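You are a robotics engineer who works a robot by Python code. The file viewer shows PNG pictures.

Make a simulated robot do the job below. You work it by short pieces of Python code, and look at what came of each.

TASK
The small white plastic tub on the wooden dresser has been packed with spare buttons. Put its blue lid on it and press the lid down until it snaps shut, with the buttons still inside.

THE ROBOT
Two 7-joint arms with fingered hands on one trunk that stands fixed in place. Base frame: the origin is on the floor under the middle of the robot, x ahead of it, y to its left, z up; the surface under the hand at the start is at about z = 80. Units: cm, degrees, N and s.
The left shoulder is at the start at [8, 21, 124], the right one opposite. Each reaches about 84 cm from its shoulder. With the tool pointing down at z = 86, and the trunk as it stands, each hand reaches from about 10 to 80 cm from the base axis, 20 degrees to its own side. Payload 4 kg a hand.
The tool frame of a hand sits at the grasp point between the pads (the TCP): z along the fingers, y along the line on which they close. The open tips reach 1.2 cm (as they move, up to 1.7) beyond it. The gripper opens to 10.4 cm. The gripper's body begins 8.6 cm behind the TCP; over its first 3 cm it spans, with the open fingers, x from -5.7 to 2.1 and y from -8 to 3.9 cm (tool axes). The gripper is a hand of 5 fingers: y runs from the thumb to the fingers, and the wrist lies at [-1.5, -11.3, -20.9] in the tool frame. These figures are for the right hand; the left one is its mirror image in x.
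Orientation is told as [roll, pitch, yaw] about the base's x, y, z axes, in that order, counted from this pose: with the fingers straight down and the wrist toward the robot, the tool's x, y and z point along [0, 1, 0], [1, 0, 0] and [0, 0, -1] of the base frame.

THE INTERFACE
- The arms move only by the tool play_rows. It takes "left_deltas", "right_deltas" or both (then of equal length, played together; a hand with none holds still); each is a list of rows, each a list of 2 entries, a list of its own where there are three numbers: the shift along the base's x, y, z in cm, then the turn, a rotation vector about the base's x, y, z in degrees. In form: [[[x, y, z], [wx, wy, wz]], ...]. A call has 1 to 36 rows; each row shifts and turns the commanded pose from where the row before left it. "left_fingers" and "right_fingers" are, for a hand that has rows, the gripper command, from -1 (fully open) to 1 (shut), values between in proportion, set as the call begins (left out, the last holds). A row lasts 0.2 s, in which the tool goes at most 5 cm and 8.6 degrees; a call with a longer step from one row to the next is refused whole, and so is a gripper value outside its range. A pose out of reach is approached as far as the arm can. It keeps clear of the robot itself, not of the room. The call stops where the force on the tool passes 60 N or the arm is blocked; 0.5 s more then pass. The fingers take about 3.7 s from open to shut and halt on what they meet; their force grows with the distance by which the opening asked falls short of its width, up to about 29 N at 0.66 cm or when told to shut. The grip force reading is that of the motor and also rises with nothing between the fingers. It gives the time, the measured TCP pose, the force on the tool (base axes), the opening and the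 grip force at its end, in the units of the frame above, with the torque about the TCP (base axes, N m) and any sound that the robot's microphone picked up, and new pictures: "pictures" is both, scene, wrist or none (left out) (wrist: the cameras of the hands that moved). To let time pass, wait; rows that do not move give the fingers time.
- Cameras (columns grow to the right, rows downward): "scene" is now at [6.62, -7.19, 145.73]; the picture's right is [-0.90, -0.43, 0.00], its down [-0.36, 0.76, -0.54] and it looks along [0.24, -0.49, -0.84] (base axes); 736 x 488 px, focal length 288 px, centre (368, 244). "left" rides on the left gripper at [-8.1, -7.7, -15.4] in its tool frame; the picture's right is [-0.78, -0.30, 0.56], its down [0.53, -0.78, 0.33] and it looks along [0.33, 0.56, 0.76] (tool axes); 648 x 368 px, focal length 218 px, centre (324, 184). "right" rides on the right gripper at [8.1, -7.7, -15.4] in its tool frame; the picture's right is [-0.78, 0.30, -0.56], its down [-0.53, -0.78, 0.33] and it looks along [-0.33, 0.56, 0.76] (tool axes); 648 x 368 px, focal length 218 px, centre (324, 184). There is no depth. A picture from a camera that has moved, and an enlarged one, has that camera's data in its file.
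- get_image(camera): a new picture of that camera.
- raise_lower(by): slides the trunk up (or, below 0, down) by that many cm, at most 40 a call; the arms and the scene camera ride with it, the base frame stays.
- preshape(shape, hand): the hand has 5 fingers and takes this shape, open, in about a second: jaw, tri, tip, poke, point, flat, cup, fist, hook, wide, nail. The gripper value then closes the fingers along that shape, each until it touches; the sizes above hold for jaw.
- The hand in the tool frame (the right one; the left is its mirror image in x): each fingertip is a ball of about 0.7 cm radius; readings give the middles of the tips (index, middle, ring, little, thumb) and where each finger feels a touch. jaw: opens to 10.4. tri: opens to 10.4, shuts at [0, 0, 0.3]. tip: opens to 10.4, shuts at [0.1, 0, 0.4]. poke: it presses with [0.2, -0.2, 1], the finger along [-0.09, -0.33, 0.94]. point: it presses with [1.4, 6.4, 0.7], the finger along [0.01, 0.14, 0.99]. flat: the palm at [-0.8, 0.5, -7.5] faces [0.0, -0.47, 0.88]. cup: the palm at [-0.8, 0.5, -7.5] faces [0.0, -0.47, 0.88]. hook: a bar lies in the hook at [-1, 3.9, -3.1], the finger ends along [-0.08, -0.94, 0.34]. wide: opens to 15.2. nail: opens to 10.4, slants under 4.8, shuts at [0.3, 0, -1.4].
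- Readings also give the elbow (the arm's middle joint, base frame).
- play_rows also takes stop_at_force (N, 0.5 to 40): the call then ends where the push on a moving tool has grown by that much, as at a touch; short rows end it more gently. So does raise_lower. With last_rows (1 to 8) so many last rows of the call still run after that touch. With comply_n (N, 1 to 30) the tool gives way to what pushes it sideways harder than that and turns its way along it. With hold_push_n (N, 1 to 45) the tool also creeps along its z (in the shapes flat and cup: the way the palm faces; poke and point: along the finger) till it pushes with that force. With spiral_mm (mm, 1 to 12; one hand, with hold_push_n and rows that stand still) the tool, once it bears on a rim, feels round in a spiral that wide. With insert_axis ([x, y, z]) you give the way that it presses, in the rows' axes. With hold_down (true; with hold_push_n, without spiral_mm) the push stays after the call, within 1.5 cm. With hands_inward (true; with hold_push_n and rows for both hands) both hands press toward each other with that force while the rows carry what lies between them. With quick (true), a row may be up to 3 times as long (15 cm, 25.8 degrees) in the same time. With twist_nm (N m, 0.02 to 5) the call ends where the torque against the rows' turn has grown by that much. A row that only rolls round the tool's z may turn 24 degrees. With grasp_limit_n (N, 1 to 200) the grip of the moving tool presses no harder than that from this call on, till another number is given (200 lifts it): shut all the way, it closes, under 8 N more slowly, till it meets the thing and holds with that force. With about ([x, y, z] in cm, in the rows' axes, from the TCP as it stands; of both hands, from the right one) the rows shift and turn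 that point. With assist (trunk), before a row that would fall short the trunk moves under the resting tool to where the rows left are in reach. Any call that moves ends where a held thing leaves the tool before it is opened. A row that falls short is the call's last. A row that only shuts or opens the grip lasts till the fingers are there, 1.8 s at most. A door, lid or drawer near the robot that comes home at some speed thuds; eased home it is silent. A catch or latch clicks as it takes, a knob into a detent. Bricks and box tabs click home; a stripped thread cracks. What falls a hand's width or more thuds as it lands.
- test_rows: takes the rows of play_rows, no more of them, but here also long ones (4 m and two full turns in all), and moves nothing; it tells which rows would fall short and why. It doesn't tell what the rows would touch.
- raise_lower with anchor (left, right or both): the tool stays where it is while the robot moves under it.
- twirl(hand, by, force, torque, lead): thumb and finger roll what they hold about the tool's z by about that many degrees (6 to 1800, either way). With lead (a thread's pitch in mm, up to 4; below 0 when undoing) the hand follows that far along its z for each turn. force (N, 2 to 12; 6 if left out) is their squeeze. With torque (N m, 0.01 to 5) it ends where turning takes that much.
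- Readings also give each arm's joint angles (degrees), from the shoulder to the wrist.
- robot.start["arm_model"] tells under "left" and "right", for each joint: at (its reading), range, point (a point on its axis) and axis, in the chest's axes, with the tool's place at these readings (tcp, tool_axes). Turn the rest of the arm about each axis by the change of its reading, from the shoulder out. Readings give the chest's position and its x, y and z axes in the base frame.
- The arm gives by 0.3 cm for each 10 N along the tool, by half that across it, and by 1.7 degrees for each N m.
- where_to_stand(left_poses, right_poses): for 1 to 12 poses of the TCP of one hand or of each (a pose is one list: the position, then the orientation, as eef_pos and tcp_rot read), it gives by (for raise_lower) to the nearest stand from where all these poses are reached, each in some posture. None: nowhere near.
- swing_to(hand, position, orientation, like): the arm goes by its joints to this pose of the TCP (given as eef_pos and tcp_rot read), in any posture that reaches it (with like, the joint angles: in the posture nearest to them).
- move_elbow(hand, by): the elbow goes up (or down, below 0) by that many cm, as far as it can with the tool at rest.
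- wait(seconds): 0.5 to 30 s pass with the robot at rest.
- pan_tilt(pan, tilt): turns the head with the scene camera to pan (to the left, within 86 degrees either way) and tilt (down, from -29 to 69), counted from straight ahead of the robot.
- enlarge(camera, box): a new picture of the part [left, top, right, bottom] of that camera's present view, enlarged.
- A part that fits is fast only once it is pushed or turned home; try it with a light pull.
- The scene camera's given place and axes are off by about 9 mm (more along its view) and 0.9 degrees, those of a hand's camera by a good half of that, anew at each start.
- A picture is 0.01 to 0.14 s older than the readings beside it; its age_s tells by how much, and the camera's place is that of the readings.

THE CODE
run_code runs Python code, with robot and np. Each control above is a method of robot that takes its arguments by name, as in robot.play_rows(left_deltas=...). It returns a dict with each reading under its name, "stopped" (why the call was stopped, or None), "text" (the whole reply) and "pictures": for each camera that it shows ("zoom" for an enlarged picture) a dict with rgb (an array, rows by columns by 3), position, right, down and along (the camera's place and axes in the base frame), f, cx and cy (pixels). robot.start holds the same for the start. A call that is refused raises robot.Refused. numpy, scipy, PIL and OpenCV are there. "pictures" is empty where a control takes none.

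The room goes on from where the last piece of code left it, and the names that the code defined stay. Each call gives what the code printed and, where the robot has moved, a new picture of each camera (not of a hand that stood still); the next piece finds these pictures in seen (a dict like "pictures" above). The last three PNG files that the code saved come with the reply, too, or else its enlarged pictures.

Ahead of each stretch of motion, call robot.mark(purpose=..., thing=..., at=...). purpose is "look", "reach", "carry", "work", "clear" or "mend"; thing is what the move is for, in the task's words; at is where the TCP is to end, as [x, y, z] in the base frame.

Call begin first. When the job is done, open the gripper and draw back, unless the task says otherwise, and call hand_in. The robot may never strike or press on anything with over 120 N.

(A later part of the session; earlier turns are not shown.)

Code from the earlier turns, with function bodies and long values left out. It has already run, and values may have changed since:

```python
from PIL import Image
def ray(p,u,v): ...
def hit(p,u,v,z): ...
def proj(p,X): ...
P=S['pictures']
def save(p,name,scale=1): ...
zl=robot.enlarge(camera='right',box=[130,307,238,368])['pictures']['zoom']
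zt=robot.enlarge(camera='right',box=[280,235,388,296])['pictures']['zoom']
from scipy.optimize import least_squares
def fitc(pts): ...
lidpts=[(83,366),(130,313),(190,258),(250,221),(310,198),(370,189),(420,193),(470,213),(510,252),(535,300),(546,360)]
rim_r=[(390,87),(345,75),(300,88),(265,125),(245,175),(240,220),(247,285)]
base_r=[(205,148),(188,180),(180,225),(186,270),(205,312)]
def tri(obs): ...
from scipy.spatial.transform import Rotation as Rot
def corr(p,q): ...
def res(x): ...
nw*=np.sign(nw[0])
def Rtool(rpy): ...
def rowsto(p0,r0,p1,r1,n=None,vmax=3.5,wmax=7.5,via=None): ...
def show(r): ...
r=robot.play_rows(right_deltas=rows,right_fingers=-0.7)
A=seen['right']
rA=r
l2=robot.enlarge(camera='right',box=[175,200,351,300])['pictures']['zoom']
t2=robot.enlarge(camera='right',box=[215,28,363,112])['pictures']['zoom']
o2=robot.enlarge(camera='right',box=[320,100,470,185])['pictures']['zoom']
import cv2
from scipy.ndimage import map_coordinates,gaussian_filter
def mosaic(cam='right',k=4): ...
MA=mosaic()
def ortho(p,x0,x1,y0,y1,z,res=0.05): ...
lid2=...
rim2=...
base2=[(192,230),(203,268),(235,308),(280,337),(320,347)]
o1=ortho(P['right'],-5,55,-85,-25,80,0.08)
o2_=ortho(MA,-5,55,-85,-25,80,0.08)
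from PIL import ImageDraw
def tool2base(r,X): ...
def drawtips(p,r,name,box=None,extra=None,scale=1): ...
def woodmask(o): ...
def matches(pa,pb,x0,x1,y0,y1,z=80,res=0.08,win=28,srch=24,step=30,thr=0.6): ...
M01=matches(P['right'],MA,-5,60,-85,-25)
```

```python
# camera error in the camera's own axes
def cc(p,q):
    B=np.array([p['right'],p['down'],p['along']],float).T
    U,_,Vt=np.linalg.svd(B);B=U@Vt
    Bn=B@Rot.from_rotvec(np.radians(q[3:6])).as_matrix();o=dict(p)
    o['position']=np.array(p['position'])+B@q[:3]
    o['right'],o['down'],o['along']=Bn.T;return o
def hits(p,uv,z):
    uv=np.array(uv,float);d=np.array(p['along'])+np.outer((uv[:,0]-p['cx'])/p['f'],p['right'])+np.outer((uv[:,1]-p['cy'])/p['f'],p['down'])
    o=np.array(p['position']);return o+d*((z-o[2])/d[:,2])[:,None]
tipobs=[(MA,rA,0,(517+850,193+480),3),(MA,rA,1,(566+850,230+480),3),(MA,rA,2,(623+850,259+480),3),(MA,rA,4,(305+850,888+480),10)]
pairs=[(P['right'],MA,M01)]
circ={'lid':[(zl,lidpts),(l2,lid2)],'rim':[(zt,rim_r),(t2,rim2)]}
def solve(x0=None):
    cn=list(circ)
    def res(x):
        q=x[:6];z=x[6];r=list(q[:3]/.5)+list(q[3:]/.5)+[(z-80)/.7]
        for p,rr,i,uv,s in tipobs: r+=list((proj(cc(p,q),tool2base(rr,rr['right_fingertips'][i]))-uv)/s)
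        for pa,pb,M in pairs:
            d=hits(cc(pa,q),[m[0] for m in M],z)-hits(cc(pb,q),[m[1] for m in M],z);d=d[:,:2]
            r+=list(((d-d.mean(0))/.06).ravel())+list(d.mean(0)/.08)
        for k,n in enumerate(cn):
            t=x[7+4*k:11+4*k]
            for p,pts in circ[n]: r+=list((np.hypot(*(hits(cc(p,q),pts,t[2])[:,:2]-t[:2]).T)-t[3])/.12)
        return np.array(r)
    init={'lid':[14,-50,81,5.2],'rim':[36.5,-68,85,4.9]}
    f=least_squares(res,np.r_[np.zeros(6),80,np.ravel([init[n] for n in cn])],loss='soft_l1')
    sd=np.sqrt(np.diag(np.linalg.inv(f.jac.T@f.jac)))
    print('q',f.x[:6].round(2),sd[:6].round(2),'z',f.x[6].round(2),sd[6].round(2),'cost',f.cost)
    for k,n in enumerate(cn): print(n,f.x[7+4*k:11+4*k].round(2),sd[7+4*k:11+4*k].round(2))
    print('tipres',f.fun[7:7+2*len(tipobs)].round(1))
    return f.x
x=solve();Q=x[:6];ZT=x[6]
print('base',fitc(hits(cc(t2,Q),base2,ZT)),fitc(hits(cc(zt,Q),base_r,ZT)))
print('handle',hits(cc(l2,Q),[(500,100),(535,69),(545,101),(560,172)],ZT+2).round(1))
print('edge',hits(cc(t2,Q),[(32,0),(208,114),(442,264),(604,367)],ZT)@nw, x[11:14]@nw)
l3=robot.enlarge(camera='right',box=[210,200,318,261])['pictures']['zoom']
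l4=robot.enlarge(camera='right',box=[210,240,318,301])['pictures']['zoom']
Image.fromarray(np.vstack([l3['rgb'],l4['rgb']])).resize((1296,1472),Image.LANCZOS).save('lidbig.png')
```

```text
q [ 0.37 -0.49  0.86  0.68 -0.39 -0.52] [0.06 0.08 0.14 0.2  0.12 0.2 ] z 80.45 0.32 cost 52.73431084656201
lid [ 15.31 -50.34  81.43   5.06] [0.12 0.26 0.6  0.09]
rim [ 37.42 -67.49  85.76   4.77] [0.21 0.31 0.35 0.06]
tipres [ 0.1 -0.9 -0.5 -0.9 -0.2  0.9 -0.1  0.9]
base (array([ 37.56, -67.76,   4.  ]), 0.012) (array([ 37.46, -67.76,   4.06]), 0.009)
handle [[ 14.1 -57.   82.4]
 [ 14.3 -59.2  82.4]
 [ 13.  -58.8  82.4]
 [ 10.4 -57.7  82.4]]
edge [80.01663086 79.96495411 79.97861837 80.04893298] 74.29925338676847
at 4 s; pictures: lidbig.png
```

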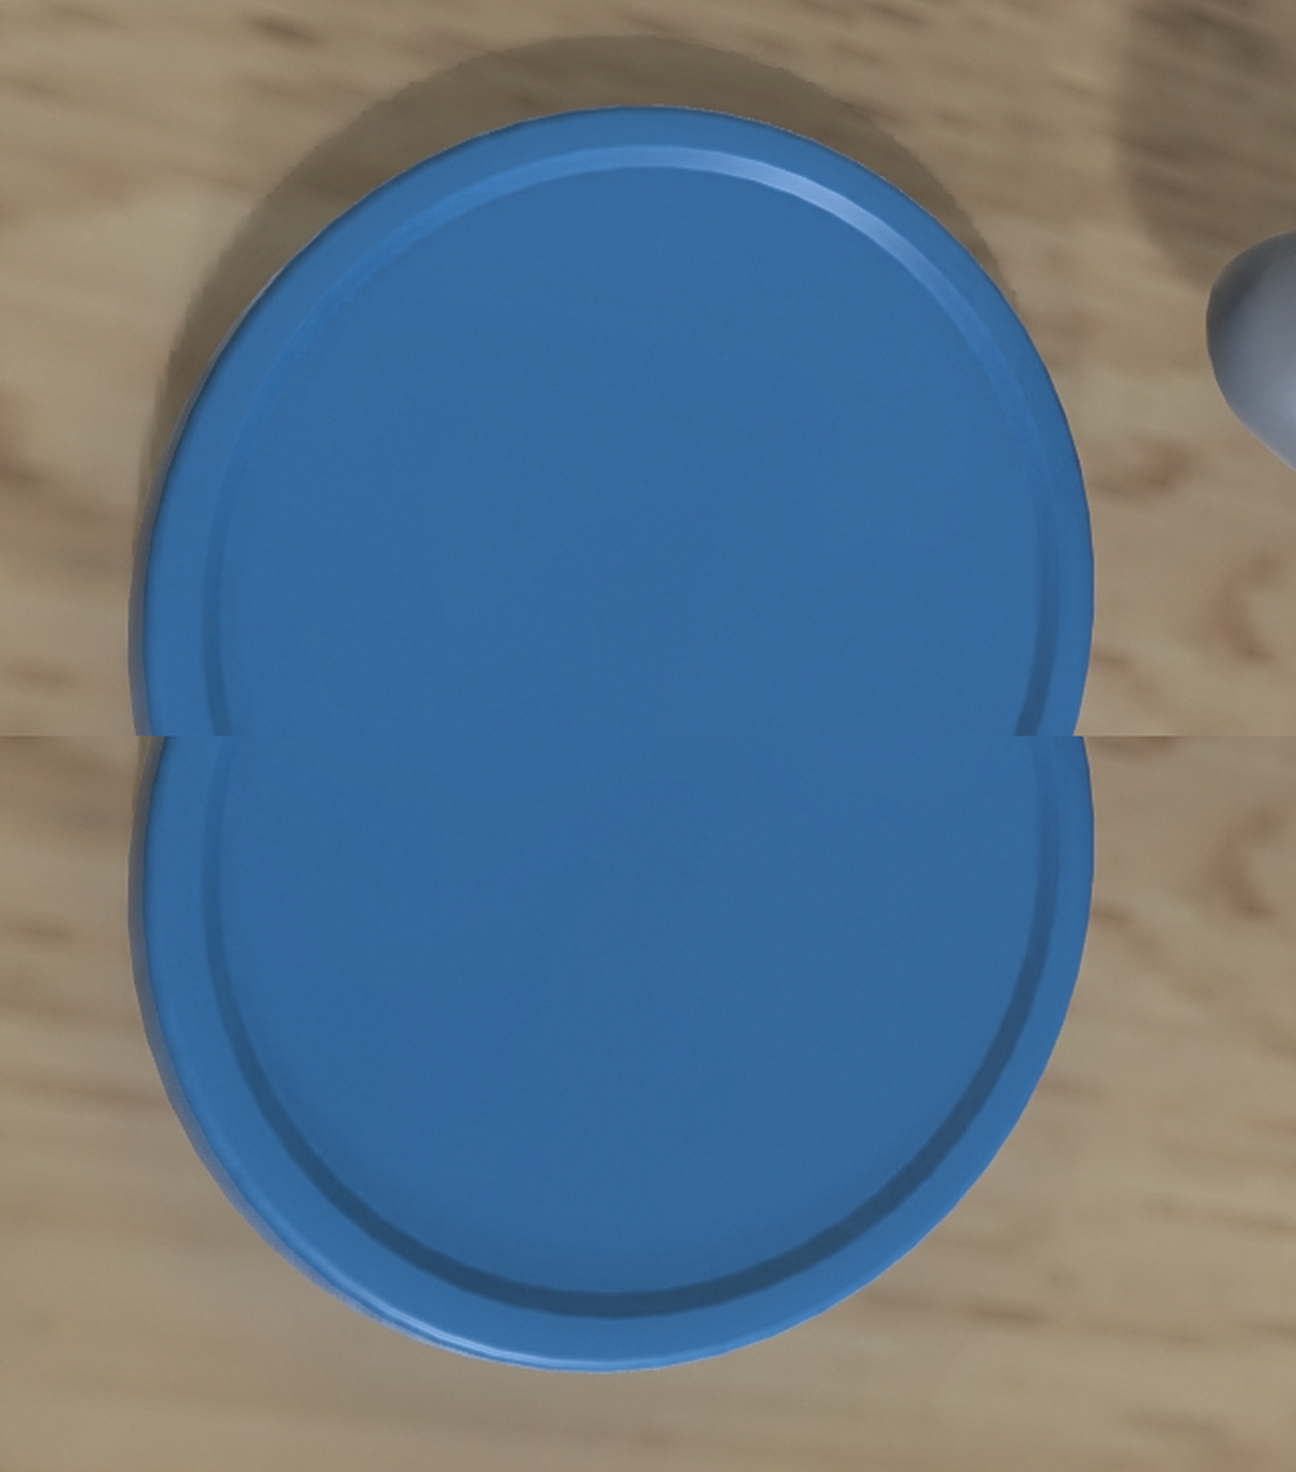

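```python
g=robot.get_image(camera='right');print(g.keys(),g['text'][:300],g['pictures']['right']['position'])
cmd=[np.array([15.0,-50.2,94]),np.array([0,0,-60.])]
def go(p,rpy,n=None,via=None,vmax=3.5,wmax=7.5,pad=0,**kw):
    global cmd
    rows=rowsto(cmd[0],cmd[1],p,rpy,n=n,via=via,vmax=vmax,wmax=wmax)+[[[0,0,0],[0,0,0]]]*pad
    r=robot.play_rows(right_deltas=rows,**kw)
    cmd=[np.array(p,float),np.array(rpy,float)]
    return r
def txt(r): print('\n'.join(l for l in r['text'].split('\n') if not l.startswith(('left_','chest','trunk','head'))))
r=go([15.56,-50.13,84.5],[0,0,-48],vmax=2.2)
txt(r)
```

```text
dict_keys(['stopped', 'text', 'taken', 'pictures']) taken [ 18.24 -39.39 109.52]
time: 6.2
right_eef_pos: [15.38, -50.05, 84.51]
right_tcp_rot: [0.1, 0.0, -48.1]
right_contact_force: [-0.3, -0.6, 0.2]
right_wrist_torque: [0.01, -0.04, 0.04]
right_opening: 13.0
right_gripper_force: 0.0
right_shape: wide
right_fingertips: [[0.59, 7.06, -0.55], [-1.07, 7.17, -0.4], [-2.84, 7.18, -0.67], [-4.34, 6.98, -2.82], [-0.02, -7.22, -0.54]]
right_joint angles: [91.0, -8.5, 2.5, 116.1, 26.0, -80.6, -43.1]
right_elbow: [8.19, -14.61, 94.59]
right joints allow a turn about the tool's z of: [110.0, -60.0]
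at 6 s; pictures: scene, right
```

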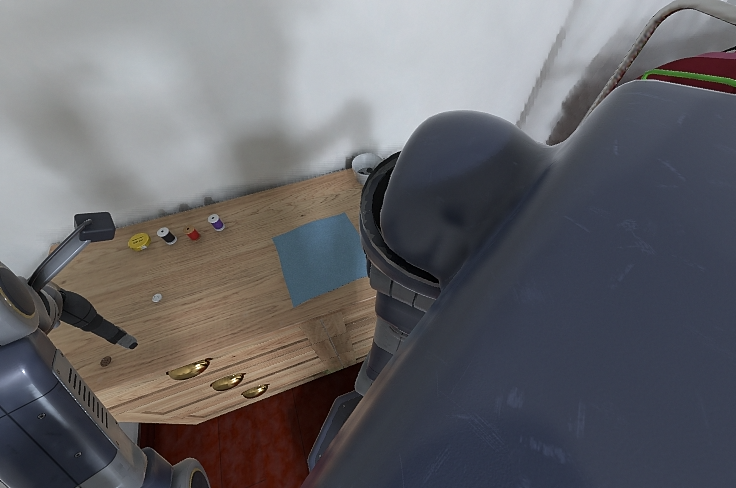

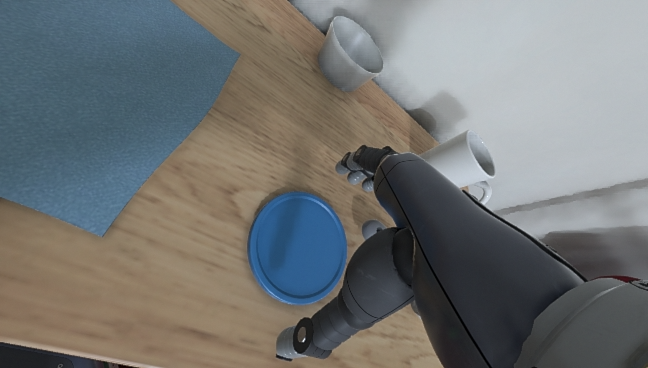

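```python
rB=r;MB=mosaic()
M12=matches(cc(MA,Q),cc(MB,Q),-5,60,-85,-25,z=ZT,srch=12);M02=matches(cc(P['right'],Q),cc(MB,Q),-5,60,-85,-25,z=ZT,srch=12)
print(len(M12),len(M02),np.mean([m[3] for m in M12],0),np.mean([m[3] for m in M02],0))
pairs+=[(MA,MB,M12),(P['right'],MB,M02)]
l5=robot.enlarge(camera='right',box=[190,187,406,309])['pictures']['zoom']
t5=robot.enlarge(camera='right',box=[270,8,432,100])['pictures']['zoom']
save(l5,'l5.png',2);save(t5,'t5.png',2)
x=solve();Q=x[:6];ZT=x[6]
```

```text
61 37 [-0.26994375  0.20487769  0.        ] [-0.17743541  0.1859412   0.        ]
q [ 0.4  -0.55  1.06  0.51 -0.38 -0.7 ] [0.06 0.06 0.12 0.14 0.1  0.18] z 79.79 0.12 cost 103.0459970348387
lid [ 15.17 -50.66  80.78   5.15] [0.11 0.22 0.53 0.08]
rim [ 37.61 -67.96  85.22   4.82] [0.19 0.24 0.27 0.05]
tipres [-0.  -1.2 -0.5 -1.1 -0.1  0.9 -0.7  1.8]
at 6 s; pictures: l5.png, t5.png
```

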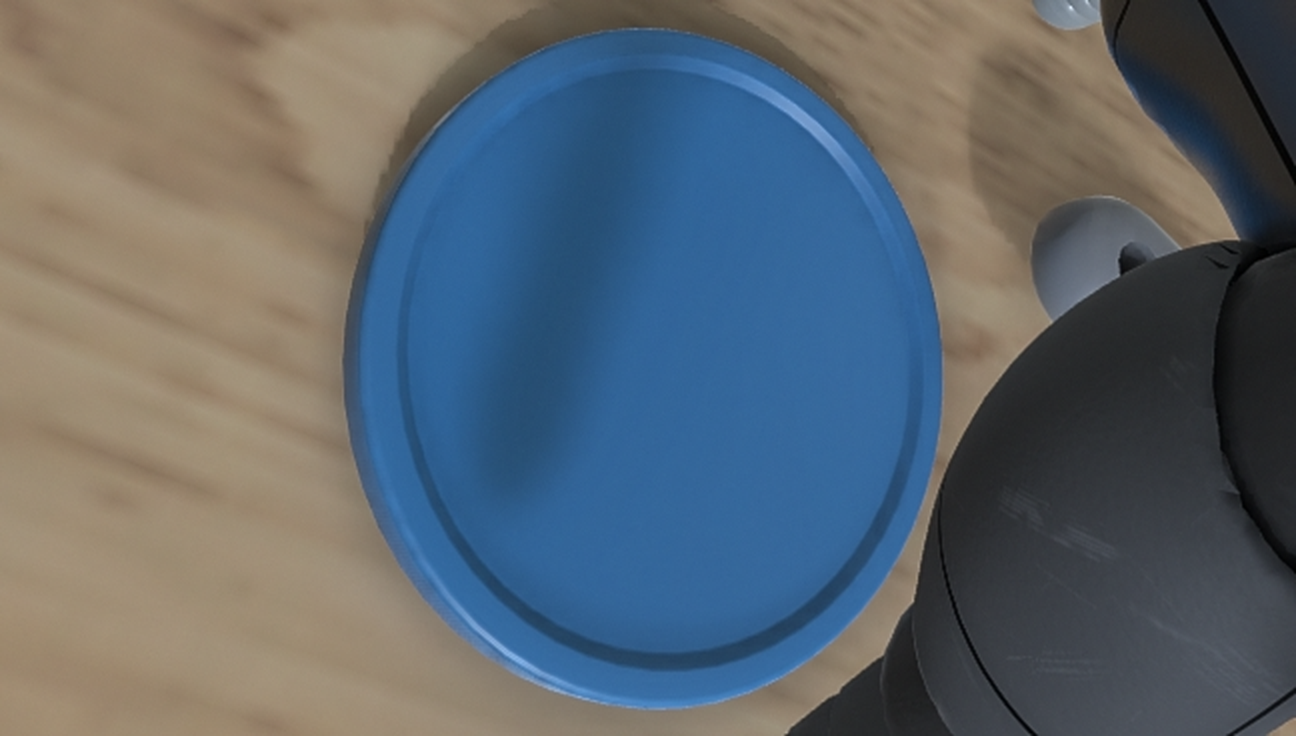

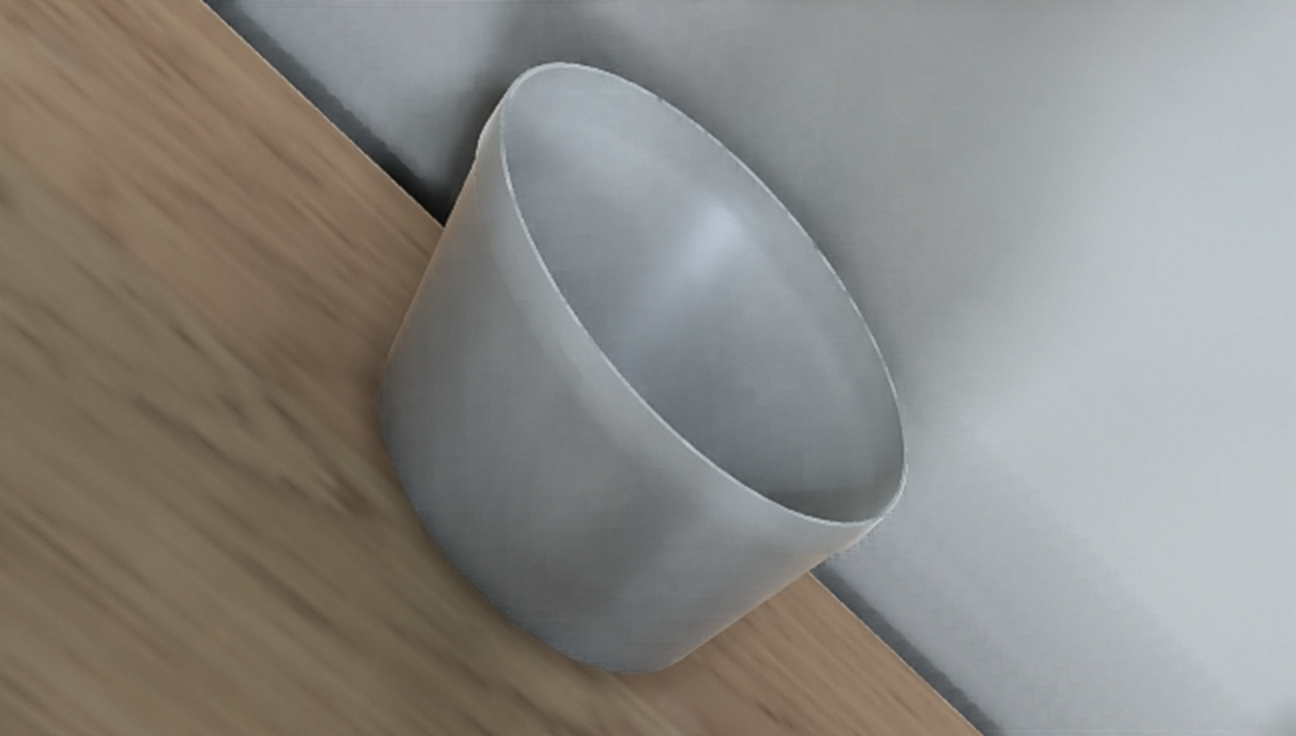

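```python
lid5=np.array([(640,28),(740,47),(820,95),(890,180),(933,290),(943,390),(930,500),(885,605),(810,672),(720,704),(540,48),(460,103)])/2
lidbot=np.array([(343,370),(352,460),(385,545),(440,617),(500,664)])/2
lidtop=np.array([(360,370),(372,460),(408,548),(470,632),(540,677)])/2
rim5=np.array([(560,62),(515,85),(500,130),(515,205),(570,308),(660,420),(760,496),(850,525),(895,497),(905,440),(870,330),(790,213),(700,124),(620,76)])/2
base5=np.array([(380,410),(397,480),(450,560),(530,632),(610,671)])/2
circ['lid']=[(zl,lidpts[3:]),(l2,lid2[:8]+lid2[-2:]),(l5,lid5)];circ['rim'].append((t5,rim5))
x=solve();Q=x[:6];ZT=x[6];L=x[7:11];T=x[11:15]
for z in (79.6,79.8,80,80.2,80.4,80.6,80.8,81):
    print(z,np.hypot(*(hits(cc(l5,Q),lidbot,z)[:,:2]-L[:2]).T).round(2),np.hypot(*(hits(cc(l5,Q),lidtop,z)[:,:2]-L[:2]).T).round(2))
print('base',fitc(hits(cc(t5,Q),base5,ZT)),fitc(hits(cc(t2,Q),base2,ZT)),fitc(hits(cc(zt,Q),base_r,ZT)))
print('hole',tri([(cc(l2,Q),545,101),(cc(l5,Q),1138/2,262/2)]))
print('handle end',tri([(cc(l2,Q),528,97),(cc(l5,Q),1090/2,255/2)]))
print([tool2base(rB,t).round(1) for t in rB['right_fingertips']])
print('lid in tool',(L[:3]-rB['right_eef_pos'])@Rtool(rB['right_tcp_rot']))
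```

```text
q [ 0.41 -0.56  1.13  0.52 -0.4  -0.75] [0.05 0.05 0.09 0.13 0.09 0.16] z 79.73 0.11 cost 107.49755010647631
lid [ 15.1  -50.7   80.69   5.22] [0.07 0.12 0.21 0.05]
rim [ 37.76 -68.22  84.95   4.87] [0.13 0.1  0.11 0.03]
tipres [-0.  -1.1 -0.5 -0.9  0.   1.2 -0.9  2.2]
79.6 [5.09 5.12 5.13 5.13 5.14] [4.85 4.86 4.89 5.02 5.08]
79.8 [5.14 5.18 5.18 5.17 5.16] [4.91 4.92 4.95 5.05 5.09]
80 [5.2  5.24 5.24 5.21 5.19] [4.96 4.98 5.   5.09 5.1 ]
80.2 [5.26 5.29 5.29 5.25 5.21] [5.02 5.04 5.05 5.12 5.12]
80.4 [5.31 5.35 5.34 5.29 5.24] [5.08 5.1  5.1  5.16 5.14]
80.6 [5.37 5.41 5.39 5.33 5.27] [5.14 5.16 5.16 5.2  5.16]
80.8 [5.43 5.46 5.44 5.37 5.3 ] [5.2  5.22 5.21 5.23 5.18]
81 [5.48 5.52 5.5  5.41 5.33] [5.26 5.27 5.26 5.27 5.2 ]
base (array([ 37.83, -68.35,   4.09]), 0.035) (array([ 37.81, -68.33,   4.07]), 0.014) (array([ 37.73, -68.32,   4.12]), 0.01)
hole (array([ 13.17, -58.24,  83.35]), [[0.2, 0.3], [-0.2, -0.4]])
handle end (array([ 13.46, -58.49,  82.11]), [[0.4, 0.5], [-0.3, -0.6]])
[array([ 20.5, -54.9,  85.1]), array([ 19.4, -56.1,  84.9]), array([ 18.1, -57.3,  85.2]), array([ 16.8, -58.1,  87.3]), array([ 10.5, -44.7,  85. ])]
lid in tool [-0.65019433  0.29433705  3.81858018]
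at 6 s; pictures: none, as the robot has not moved
```

```python
robot.mark(purpose='reach',thing='blue lid',at=[15.32,-50.45,80.6])
p1=cmd[0]+[-0.06,-0.40,-3.2]
rows=rowsto(cmd[0],cmd[1],p1,[0,-0.5,-48],n=5)
dz=[-0.4,-0.7,-0.8,-0.8,-0.5];wxy=[.3,.4,.3,0,0]
for a,d,w in zip(rows,dz,wxy): a[0]=[-0.06*w,-0.40*w,d]
rows+=[[[0,0,-0.25],[0,0,0]]]+[[[0,0,-0.1],[0,0,0]]]*10
r=robot.play_rows(right_deltas=rows,right_fingers=-0.53,stop_at_force=2.5)
txt(r)
```

```text
time: 9.6
right_eef_pos: [15.46, -50.27, 80.83]
right_tcp_rot: [-0.1, -0.5, -48.1]
right_contact_force: [-0.5, -0.8, 0.5]
right_wrist_torque: [-0.03, -0.01, 0.0]
right_opening: 11.63
right_gripper_force: 0.1
right_shape: wide
right_fingertips: [[0.65, 6.5, -0.05], [-1.13, 6.55, 0.1], [-2.72, 6.65, -0.41], [-4.34, 6.21, -2.17], [-0.08, -6.61, -0.15]]
right_joint angles: [90.3, -10.9, 3.0, 110.1, 27.4, -72.6, -47.1]
right_elbow: [8.17, -13.49, 95.07]
right joints allow a turn about the tool's z of: [120.0, -80.0]
stopped in row 13 (right hand): the force on the tool changed by as much as was asked; the commanded pose now lies on the row's line, as far along as the tool got
at 10 s; pictures: scene, right
```

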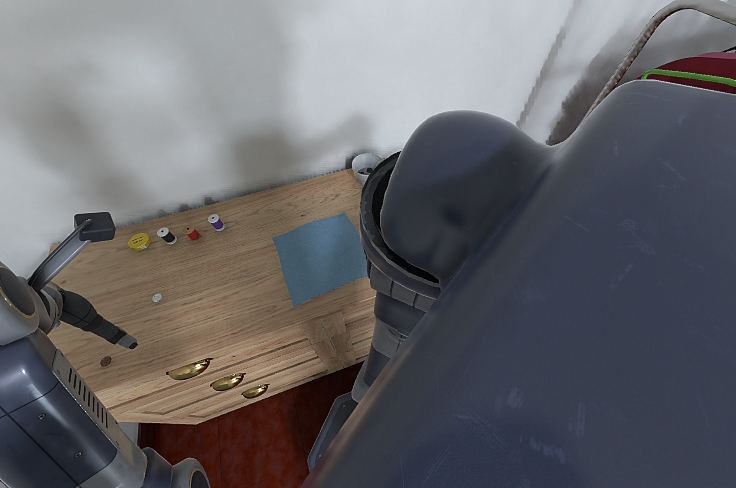

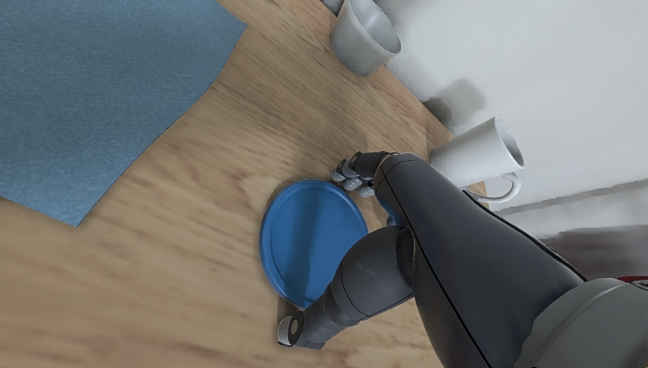

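```python
rC=r;MC=mosaic()
def circle(c,z,rad,n=90):
    th=np.linspace(0,2*np.pi,n);return np.c_[c[0]+rad*np.cos(th),c[1]+rad*np.sin(th),np.full(n,z)]
drawtips(cc(MC,Q),rC,'tips.png',box=(900,540,1700,1440),extra=[(circle(L,L[2],L[3]),(255,255,0))],scale=1.4)
print('lid in tool',(L[:3]-rC['right_eef_pos'])@Rtool(rC['right_tcp_rot']))
```

```text
lid in tool [-0.55590458  0.07593979  0.14134766]
at 10 s; pictures: tips.png
```

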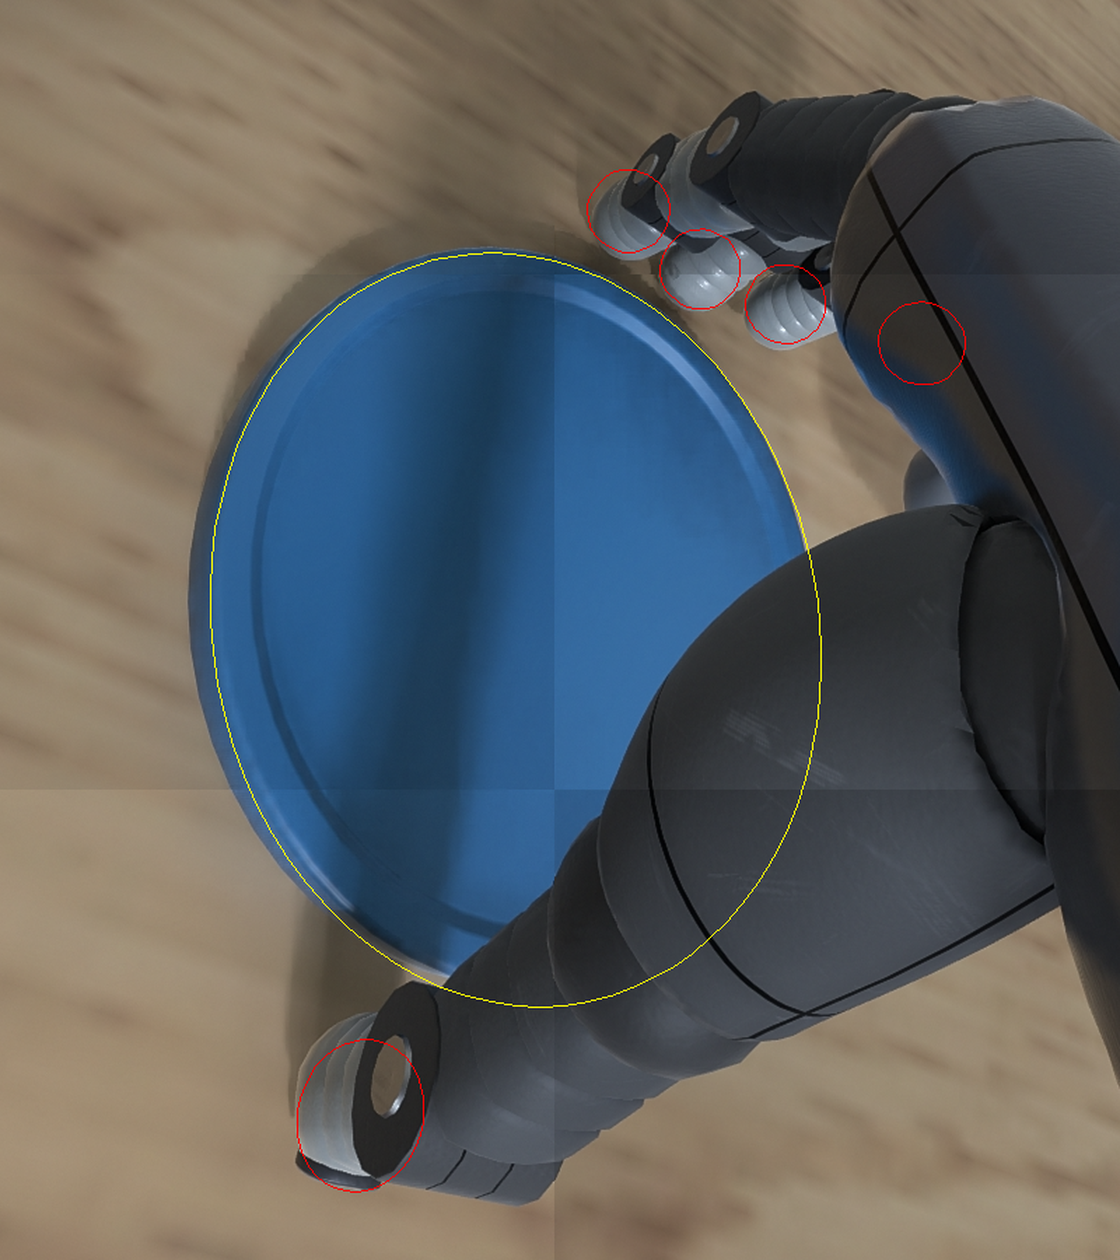

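```python
Z=[[0,0,0],[0,0,0]]
r=robot.play_rows(right_deltas=[Z]*6,right_fingers=1,grasp_limit_n=12,hold_push_n=2.5)
txt(r);rD=r
MD=mosaic()
drawtips(cc(MD,Q),rD,'tips.png',box=(900,540,1700,1440),extra=[(circle(L,L[2],L[3]),(255,255,0))],scale=1.4)
```

```text
time: 12.8
right_eef_pos: [15.36, -50.49, 81.05]
right_tcp_rot: [-0.2, -0.5, -48.1]
right_contact_force: [-0.9, 0.2, 3.0]
right_mean force: [0.14, 0.33, 3.16]
right_wrist_torque: [-0.11, 0.02, 0.02]
right_opening: 9.33
right_gripper_force: 12.5
right_shape: wide
right_fingertips: [[0.61, 5.56, 0.38], [-1.09, 5.5, 0.31], [-2.8, 5.13, 0.03], [-4.25, 4.79, -1.49], [0.07, -5.92, 0.24]]
right_touch: [[0.39, 5.03, 0.13], [-1.02, 5.24, 0.47], [-2.49, 4.55, 0.18], -, [0.01, -5.36, 0.07]]
right_joint angles: [90.3, -10.7, 3.3, 110.5, 27.4, -73.2, -47.0]
right_elbow: [8.35, -13.3, 94.87]
right joints allow a turn about the tool's z of: [120.0, -80.0]
at 13 s; pictures: scene, right, tips.png
```

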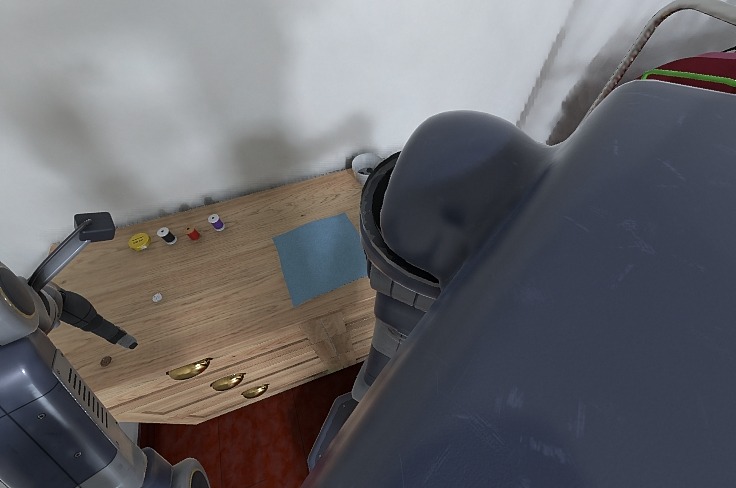

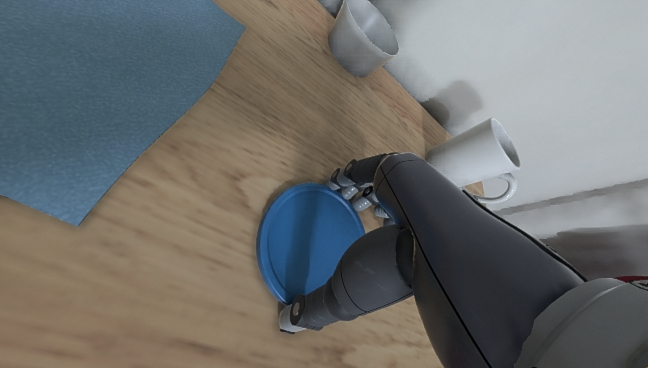

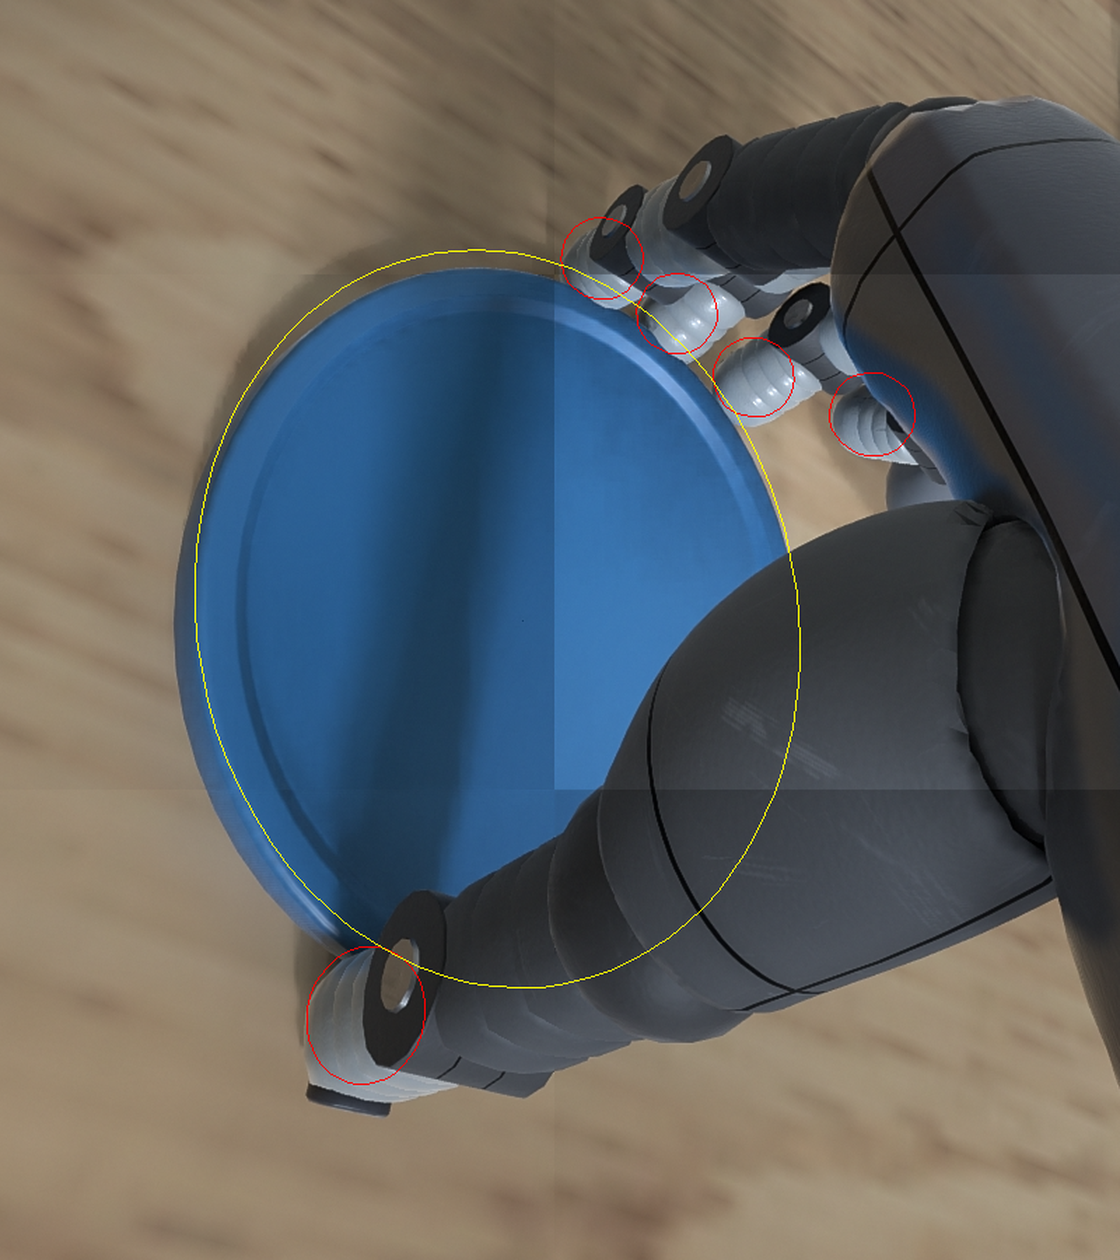

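```python
robot.mark(purpose='carry',thing='blue lid',at=[38.0,-68.3,85.6])
r=robot.play_rows(right_deltas=[[[0,0,d],[0,0,0]] for d in (0.3,0.6,0.8,0.8,0.5)])
txt(r);rE=r
ME=mosaic()
drawtips(cc(ME,Q),rE,'tips.png',box=(900,540,1700,1440),scale=1.4)
```

```text
time: 14.0
right_eef_pos: [15.43, -50.28, 83.85]
right_tcp_rot: [-0.2, -0.5, -48.1]
right_contact_force: [-0.2, -0.2, -0.1]
right_wrist_torque: [0.0, -0.02, 0.03]
right_opening: 8.21
right_gripper_force: 0.1
right_shape: wide
right_fingertips: [[0.57, 4.55, 0.43], [-1.1, 4.3, 0.5], [-2.81, 4.15, -0.07], [-4.23, 4.06, -1.3], [0.0, -4.45, 0.42]]
right_joint angles: [89.8, -8.9, 3.7, 114.9, 26.6, -78.6, -44.0]
right_elbow: [8.01, -14.13, 95.0]
right joints allow a turn about the tool's z of: [110.0, -60.0]
stopped in row 5 (right hand): the held thing left the tool; the commanded pose is now the measured one
at 16 s; pictures: scene, right, tips.png
```

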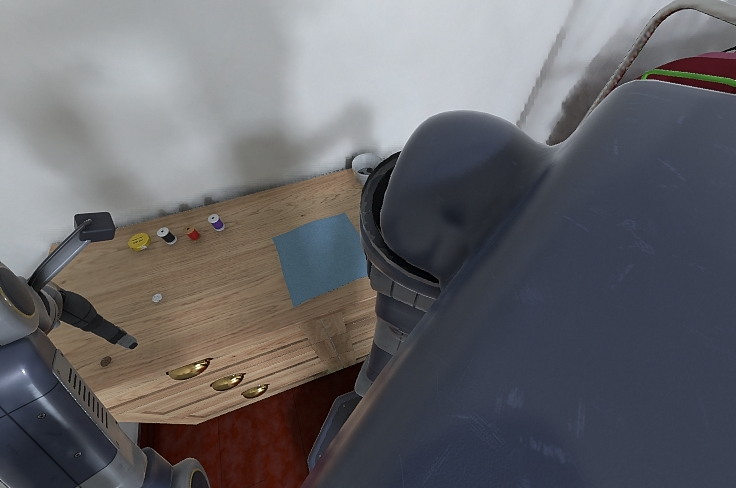

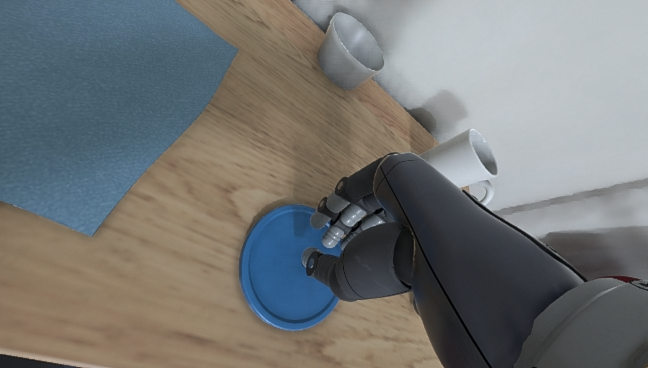

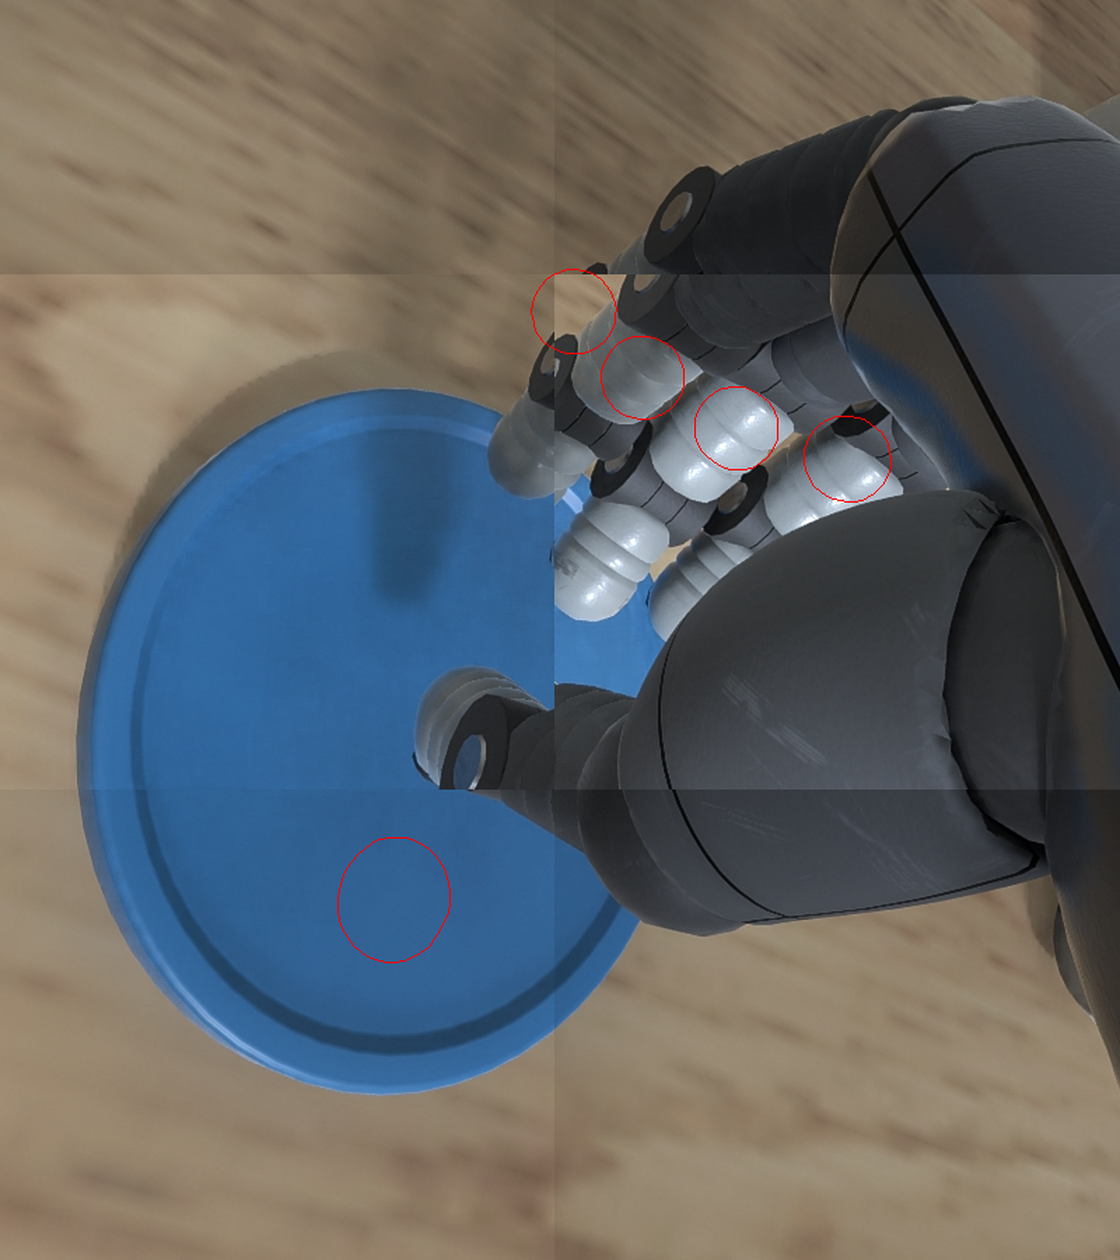

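```python
ME=mosaic()
M23=matches(cc(MB,Q),cc(MC,Q),-5,60,-85,-25,z=ZT,srch=12);M13=matches(cc(MA,Q),cc(MC,Q),-5,60,-85,-25,z=ZT,srch=12)
M34=matches(cc(MC,Q),cc(MD,Q),-5,60,-85,-25,z=ZT,srch=12);M25=matches(cc(MB,Q),cc(ME,Q),-5,60,-85,-25,z=ZT,srch=12)
for M in (M23,M13,M34,M25): print(len(M),np.median([m[3] for m in M],0).round(3))
pairs+=[(MB,MC,M23),(MA,MC,M13),(MC,MD,M34),(MB,ME,M25)]
def cr(u,v): return (u/1.4+900,v/1.4+540)
tipobs+=[(MC,rC,0,cr(632,219),5),(MC,rC,1,cr(700,271),5),(MC,rC,2,cr(785,310),5),(MC,rC,4,cr(366,1098),14),
         (MD,rD,0,cr(606,268),5),(MD,rD,1,cr(678,321),5),(MD,rD,2,cr(753,386),5),(MD,rD,4,cr(371,1025),14)]
x=solve();Q=x[:6];ZT=x[6];L=x[7:11];T=x[11:15]
def toolhit(p,r,uv,ax,val):
    o,d=ray(cc(p,Q),*uv);R=Rtool(r['right_tcp_rot']);o=(o-r['right_eef_pos'])@R;d=d@R
    return (o+d*(val-o[ax])/d[ax]).round(2)
for xx in (0.7,0.9,1.1,1.3): print('thumb pin',toolhit(MD,rD,cr(400,975),0,xx),'index dip',toolhit(MD,rD,cr(617,218),0,xx+.5),'pip',toolhit(MD,rD,cr(695,180),0,xx+.7))
def crop(p,box,s): 
    im=Image.fromarray(p['rgb']).crop(box);return im.resize((int(im.width*s),int(im.height*s)),Image.LANCZOS)
a=np.asarray(crop(MC,(1010,900,1290,1420),2.6)).astype(float);b=np.asarray(crop(MD,(1010,900,1290,1420),2.6)).astype(float)
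Image.fromarray(np.clip((np.hstack([a,b])-20)*1.7,0,255).astype('uint8')).save('side.png')
```

```text
51 [0.138 0.034 0.   ]
61 [0.083 0.029 0.   ]
60 [-0.077 -0.011  0.   ]
54 [0.054 0.027 0.   ]
q [ 0.43 -0.6   1.15  0.55 -0.45 -0.89] [0.04 0.04 0.09 0.11 0.07 0.13] z 79.62 0.08 cost 232.16639987006283
lid [ 15.14 -50.73  80.7    5.22] [0.06 0.12 0.21 0.05]
rim [ 37.85 -68.2   84.93   4.87] [0.1  0.1  0.1  0.03]
tipres [ 0.1 -0.3 -0.4 -0.   0.2  2.1 -1.1  2.7 -0.4 -0.6  0.1  0.2  0.2 -0.3
 -0.4  1.1 -0.5 -0.9 -0.1 -0.6  0.1 -0.7 -0.3 -0.3]
thumb pin [ 0.7  -5.49 -1.43] index dip [ 1.2   5.54 -0.8 ] pip [ 1.4   4.93 -3.22]
thumb pin [ 0.9  -5.52 -1.81] index dip [ 1.4   5.18 -1.22] pip [ 1.6   4.58 -3.58]
thumb pin [ 1.1  -5.55 -2.18] index dip [ 1.6   4.82 -1.65] pip [ 1.8   4.22 -3.95]
thumb pin [ 1.3  -5.57 -2.56] index dip [ 1.8   4.46 -2.07] pip [ 2.    3.87 -4.31]
at 16 s; pictures: side.png
```

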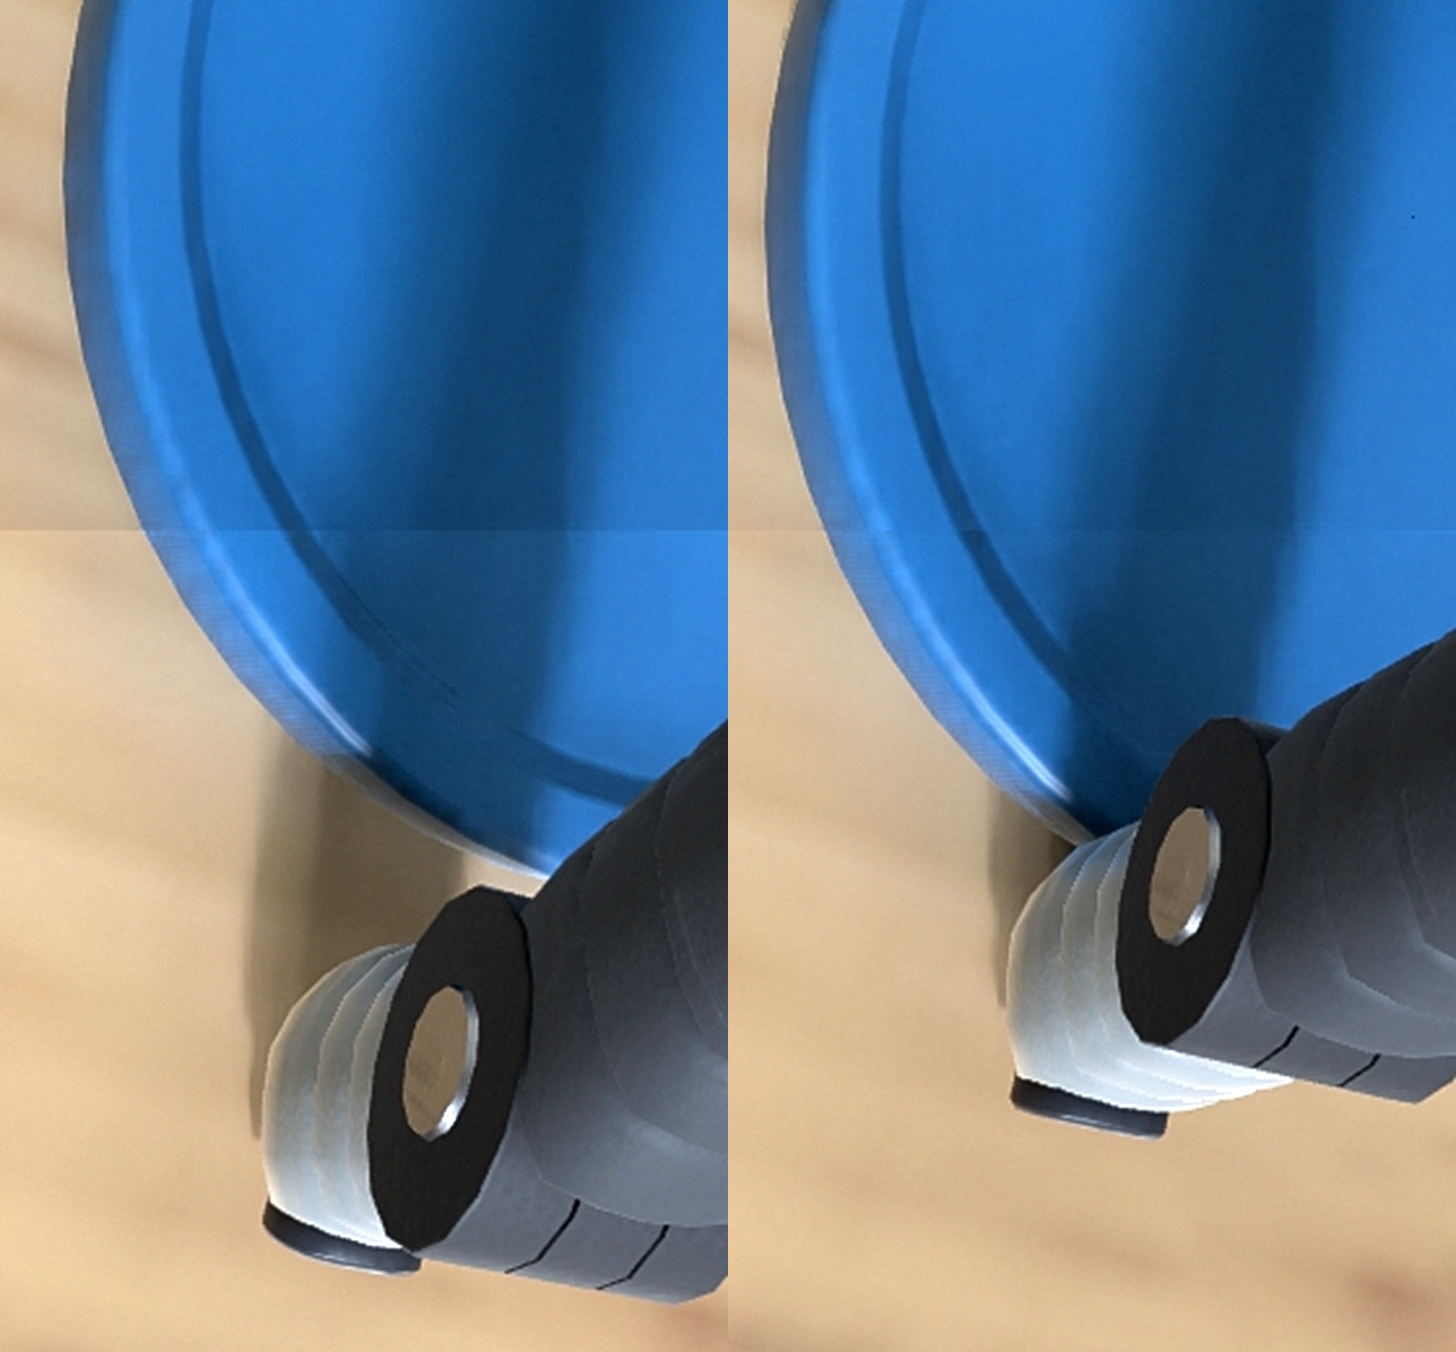

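```python
def s1(u,v): return (u/2.6+1010,v/2.6+900)
for xx in (0.8,0.9,1.0): print('thumb pin free',toolhit(MC,rC,s1(438,1060),0,xx),rC['right_fingertips'][4],'loaded',toolhit(MD,rD,s1(1182-728,873),0,xx),rD['right_fingertips'][4])
bot=[s1(*p) for p in [(63,180),(88,380),(140,530),(230,680),(330,768)]]
top=[s1(*p) for p in [(106,180),(132,380),(188,530),(277,680),(370,768)]]
for z in np.arange(79.4,81.1,0.2):
    print(round(z,1),np.hypot(*(hits(cc(MC,Q),bot,z)[:,:2]-L[:2]).T).round(2),np.hypot(*(hits(cc(MC,Q),top,z)[:,:2]-L[:2]).T).round(2))
def lidcontour(p):
    a=p['rgb'].astype(float);m=((a[...,2]-a[...,0])/(a.sum(2)+1)>0.12).astype(np.uint8)
    core=((a[...,2]-a[...,0])/(a.sum(2)+1)>0.3)
    n,lab=cv2.connectedComponents(m);k=np.bincount(lab[core&(lab>0)]).argmax()
    c=max(cv2.findContours((lab==k).astype(np.uint8),cv2.RETR_EXTERNAL,cv2.CHAIN_APPROX_NONE)[0],key=len)[:,0,:]
    return c+0.5
def robustc(pts,c0):
    f=least_squares(lambda q:np.hypot(*(pts[:,:2]-q[:2]).T)-q[2],c0,loss='cauchy',f_scale=0.05);return f.x.round(2)
for nm,p in (('B',MB),('E',ME)):
    pts=hits(cc(p,Q),lidcontour(p),80.6);print(nm,robustc(pts,[*pts[:,:2].mean(0),5.3]))
Image.fromarray(np.hstack([ortho(cc(MB,Q),3,27,-62,-38,80.6,0.035),ortho(cc(ME,Q),3,27,-62,-38,80.6,0.035)])).save('ortho.png')
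```

```text
thumb pin free [ 0.8  -6.14 -2.1 ] [-0.08, -6.61, -0.15] loaded [ 0.8  -5.49 -1.58] [0.07, -5.92, 0.24]
thumb pin free [ 0.9  -6.14 -2.28] [-0.08, -6.61, -0.15] loaded [ 0.9  -5.51 -1.77] [0.07, -5.92, 0.24]
thumb pin free [ 1.   -6.15 -2.46] [-0.08, -6.61, -0.15] loaded [ 1.   -5.53 -1.96] [0.07, -5.92, 0.24]
79.4 [5.06 5.02 5.01 5.03 4.98] [4.76 4.72 4.72 4.8  4.83]
79.6 [5.13 5.09 5.08 5.08 5.02] [4.83 4.8  4.79 4.86 4.87]
79.8 [5.2  5.16 5.14 5.14 5.06] [4.9  4.87 4.86 4.91 4.91]
80.0 [5.26 5.23 5.21 5.19 5.1 ] [4.97 4.94 4.93 4.96 4.95]
80.2 [5.33 5.3  5.27 5.25 5.15] [5.04 5.01 4.99 5.02 4.99]
80.4 [5.4  5.37 5.34 5.3  5.19] [5.11 5.09 5.06 5.07 5.03]
80.6 [5.46 5.44 5.4  5.36 5.24] [5.18 5.16 5.13 5.13 5.08]
80.8 [5.53 5.5  5.47 5.42 5.28] [5.25 5.23 5.2  5.19 5.12]
81.0 [5.6  5.57 5.54 5.47 5.33] [5.32 5.31 5.27 5.25 5.17]
B [ 15.11 -50.75   5.22]
E [ 13.95 -49.76   5.19]
at 16 s; pictures: ortho.png
```

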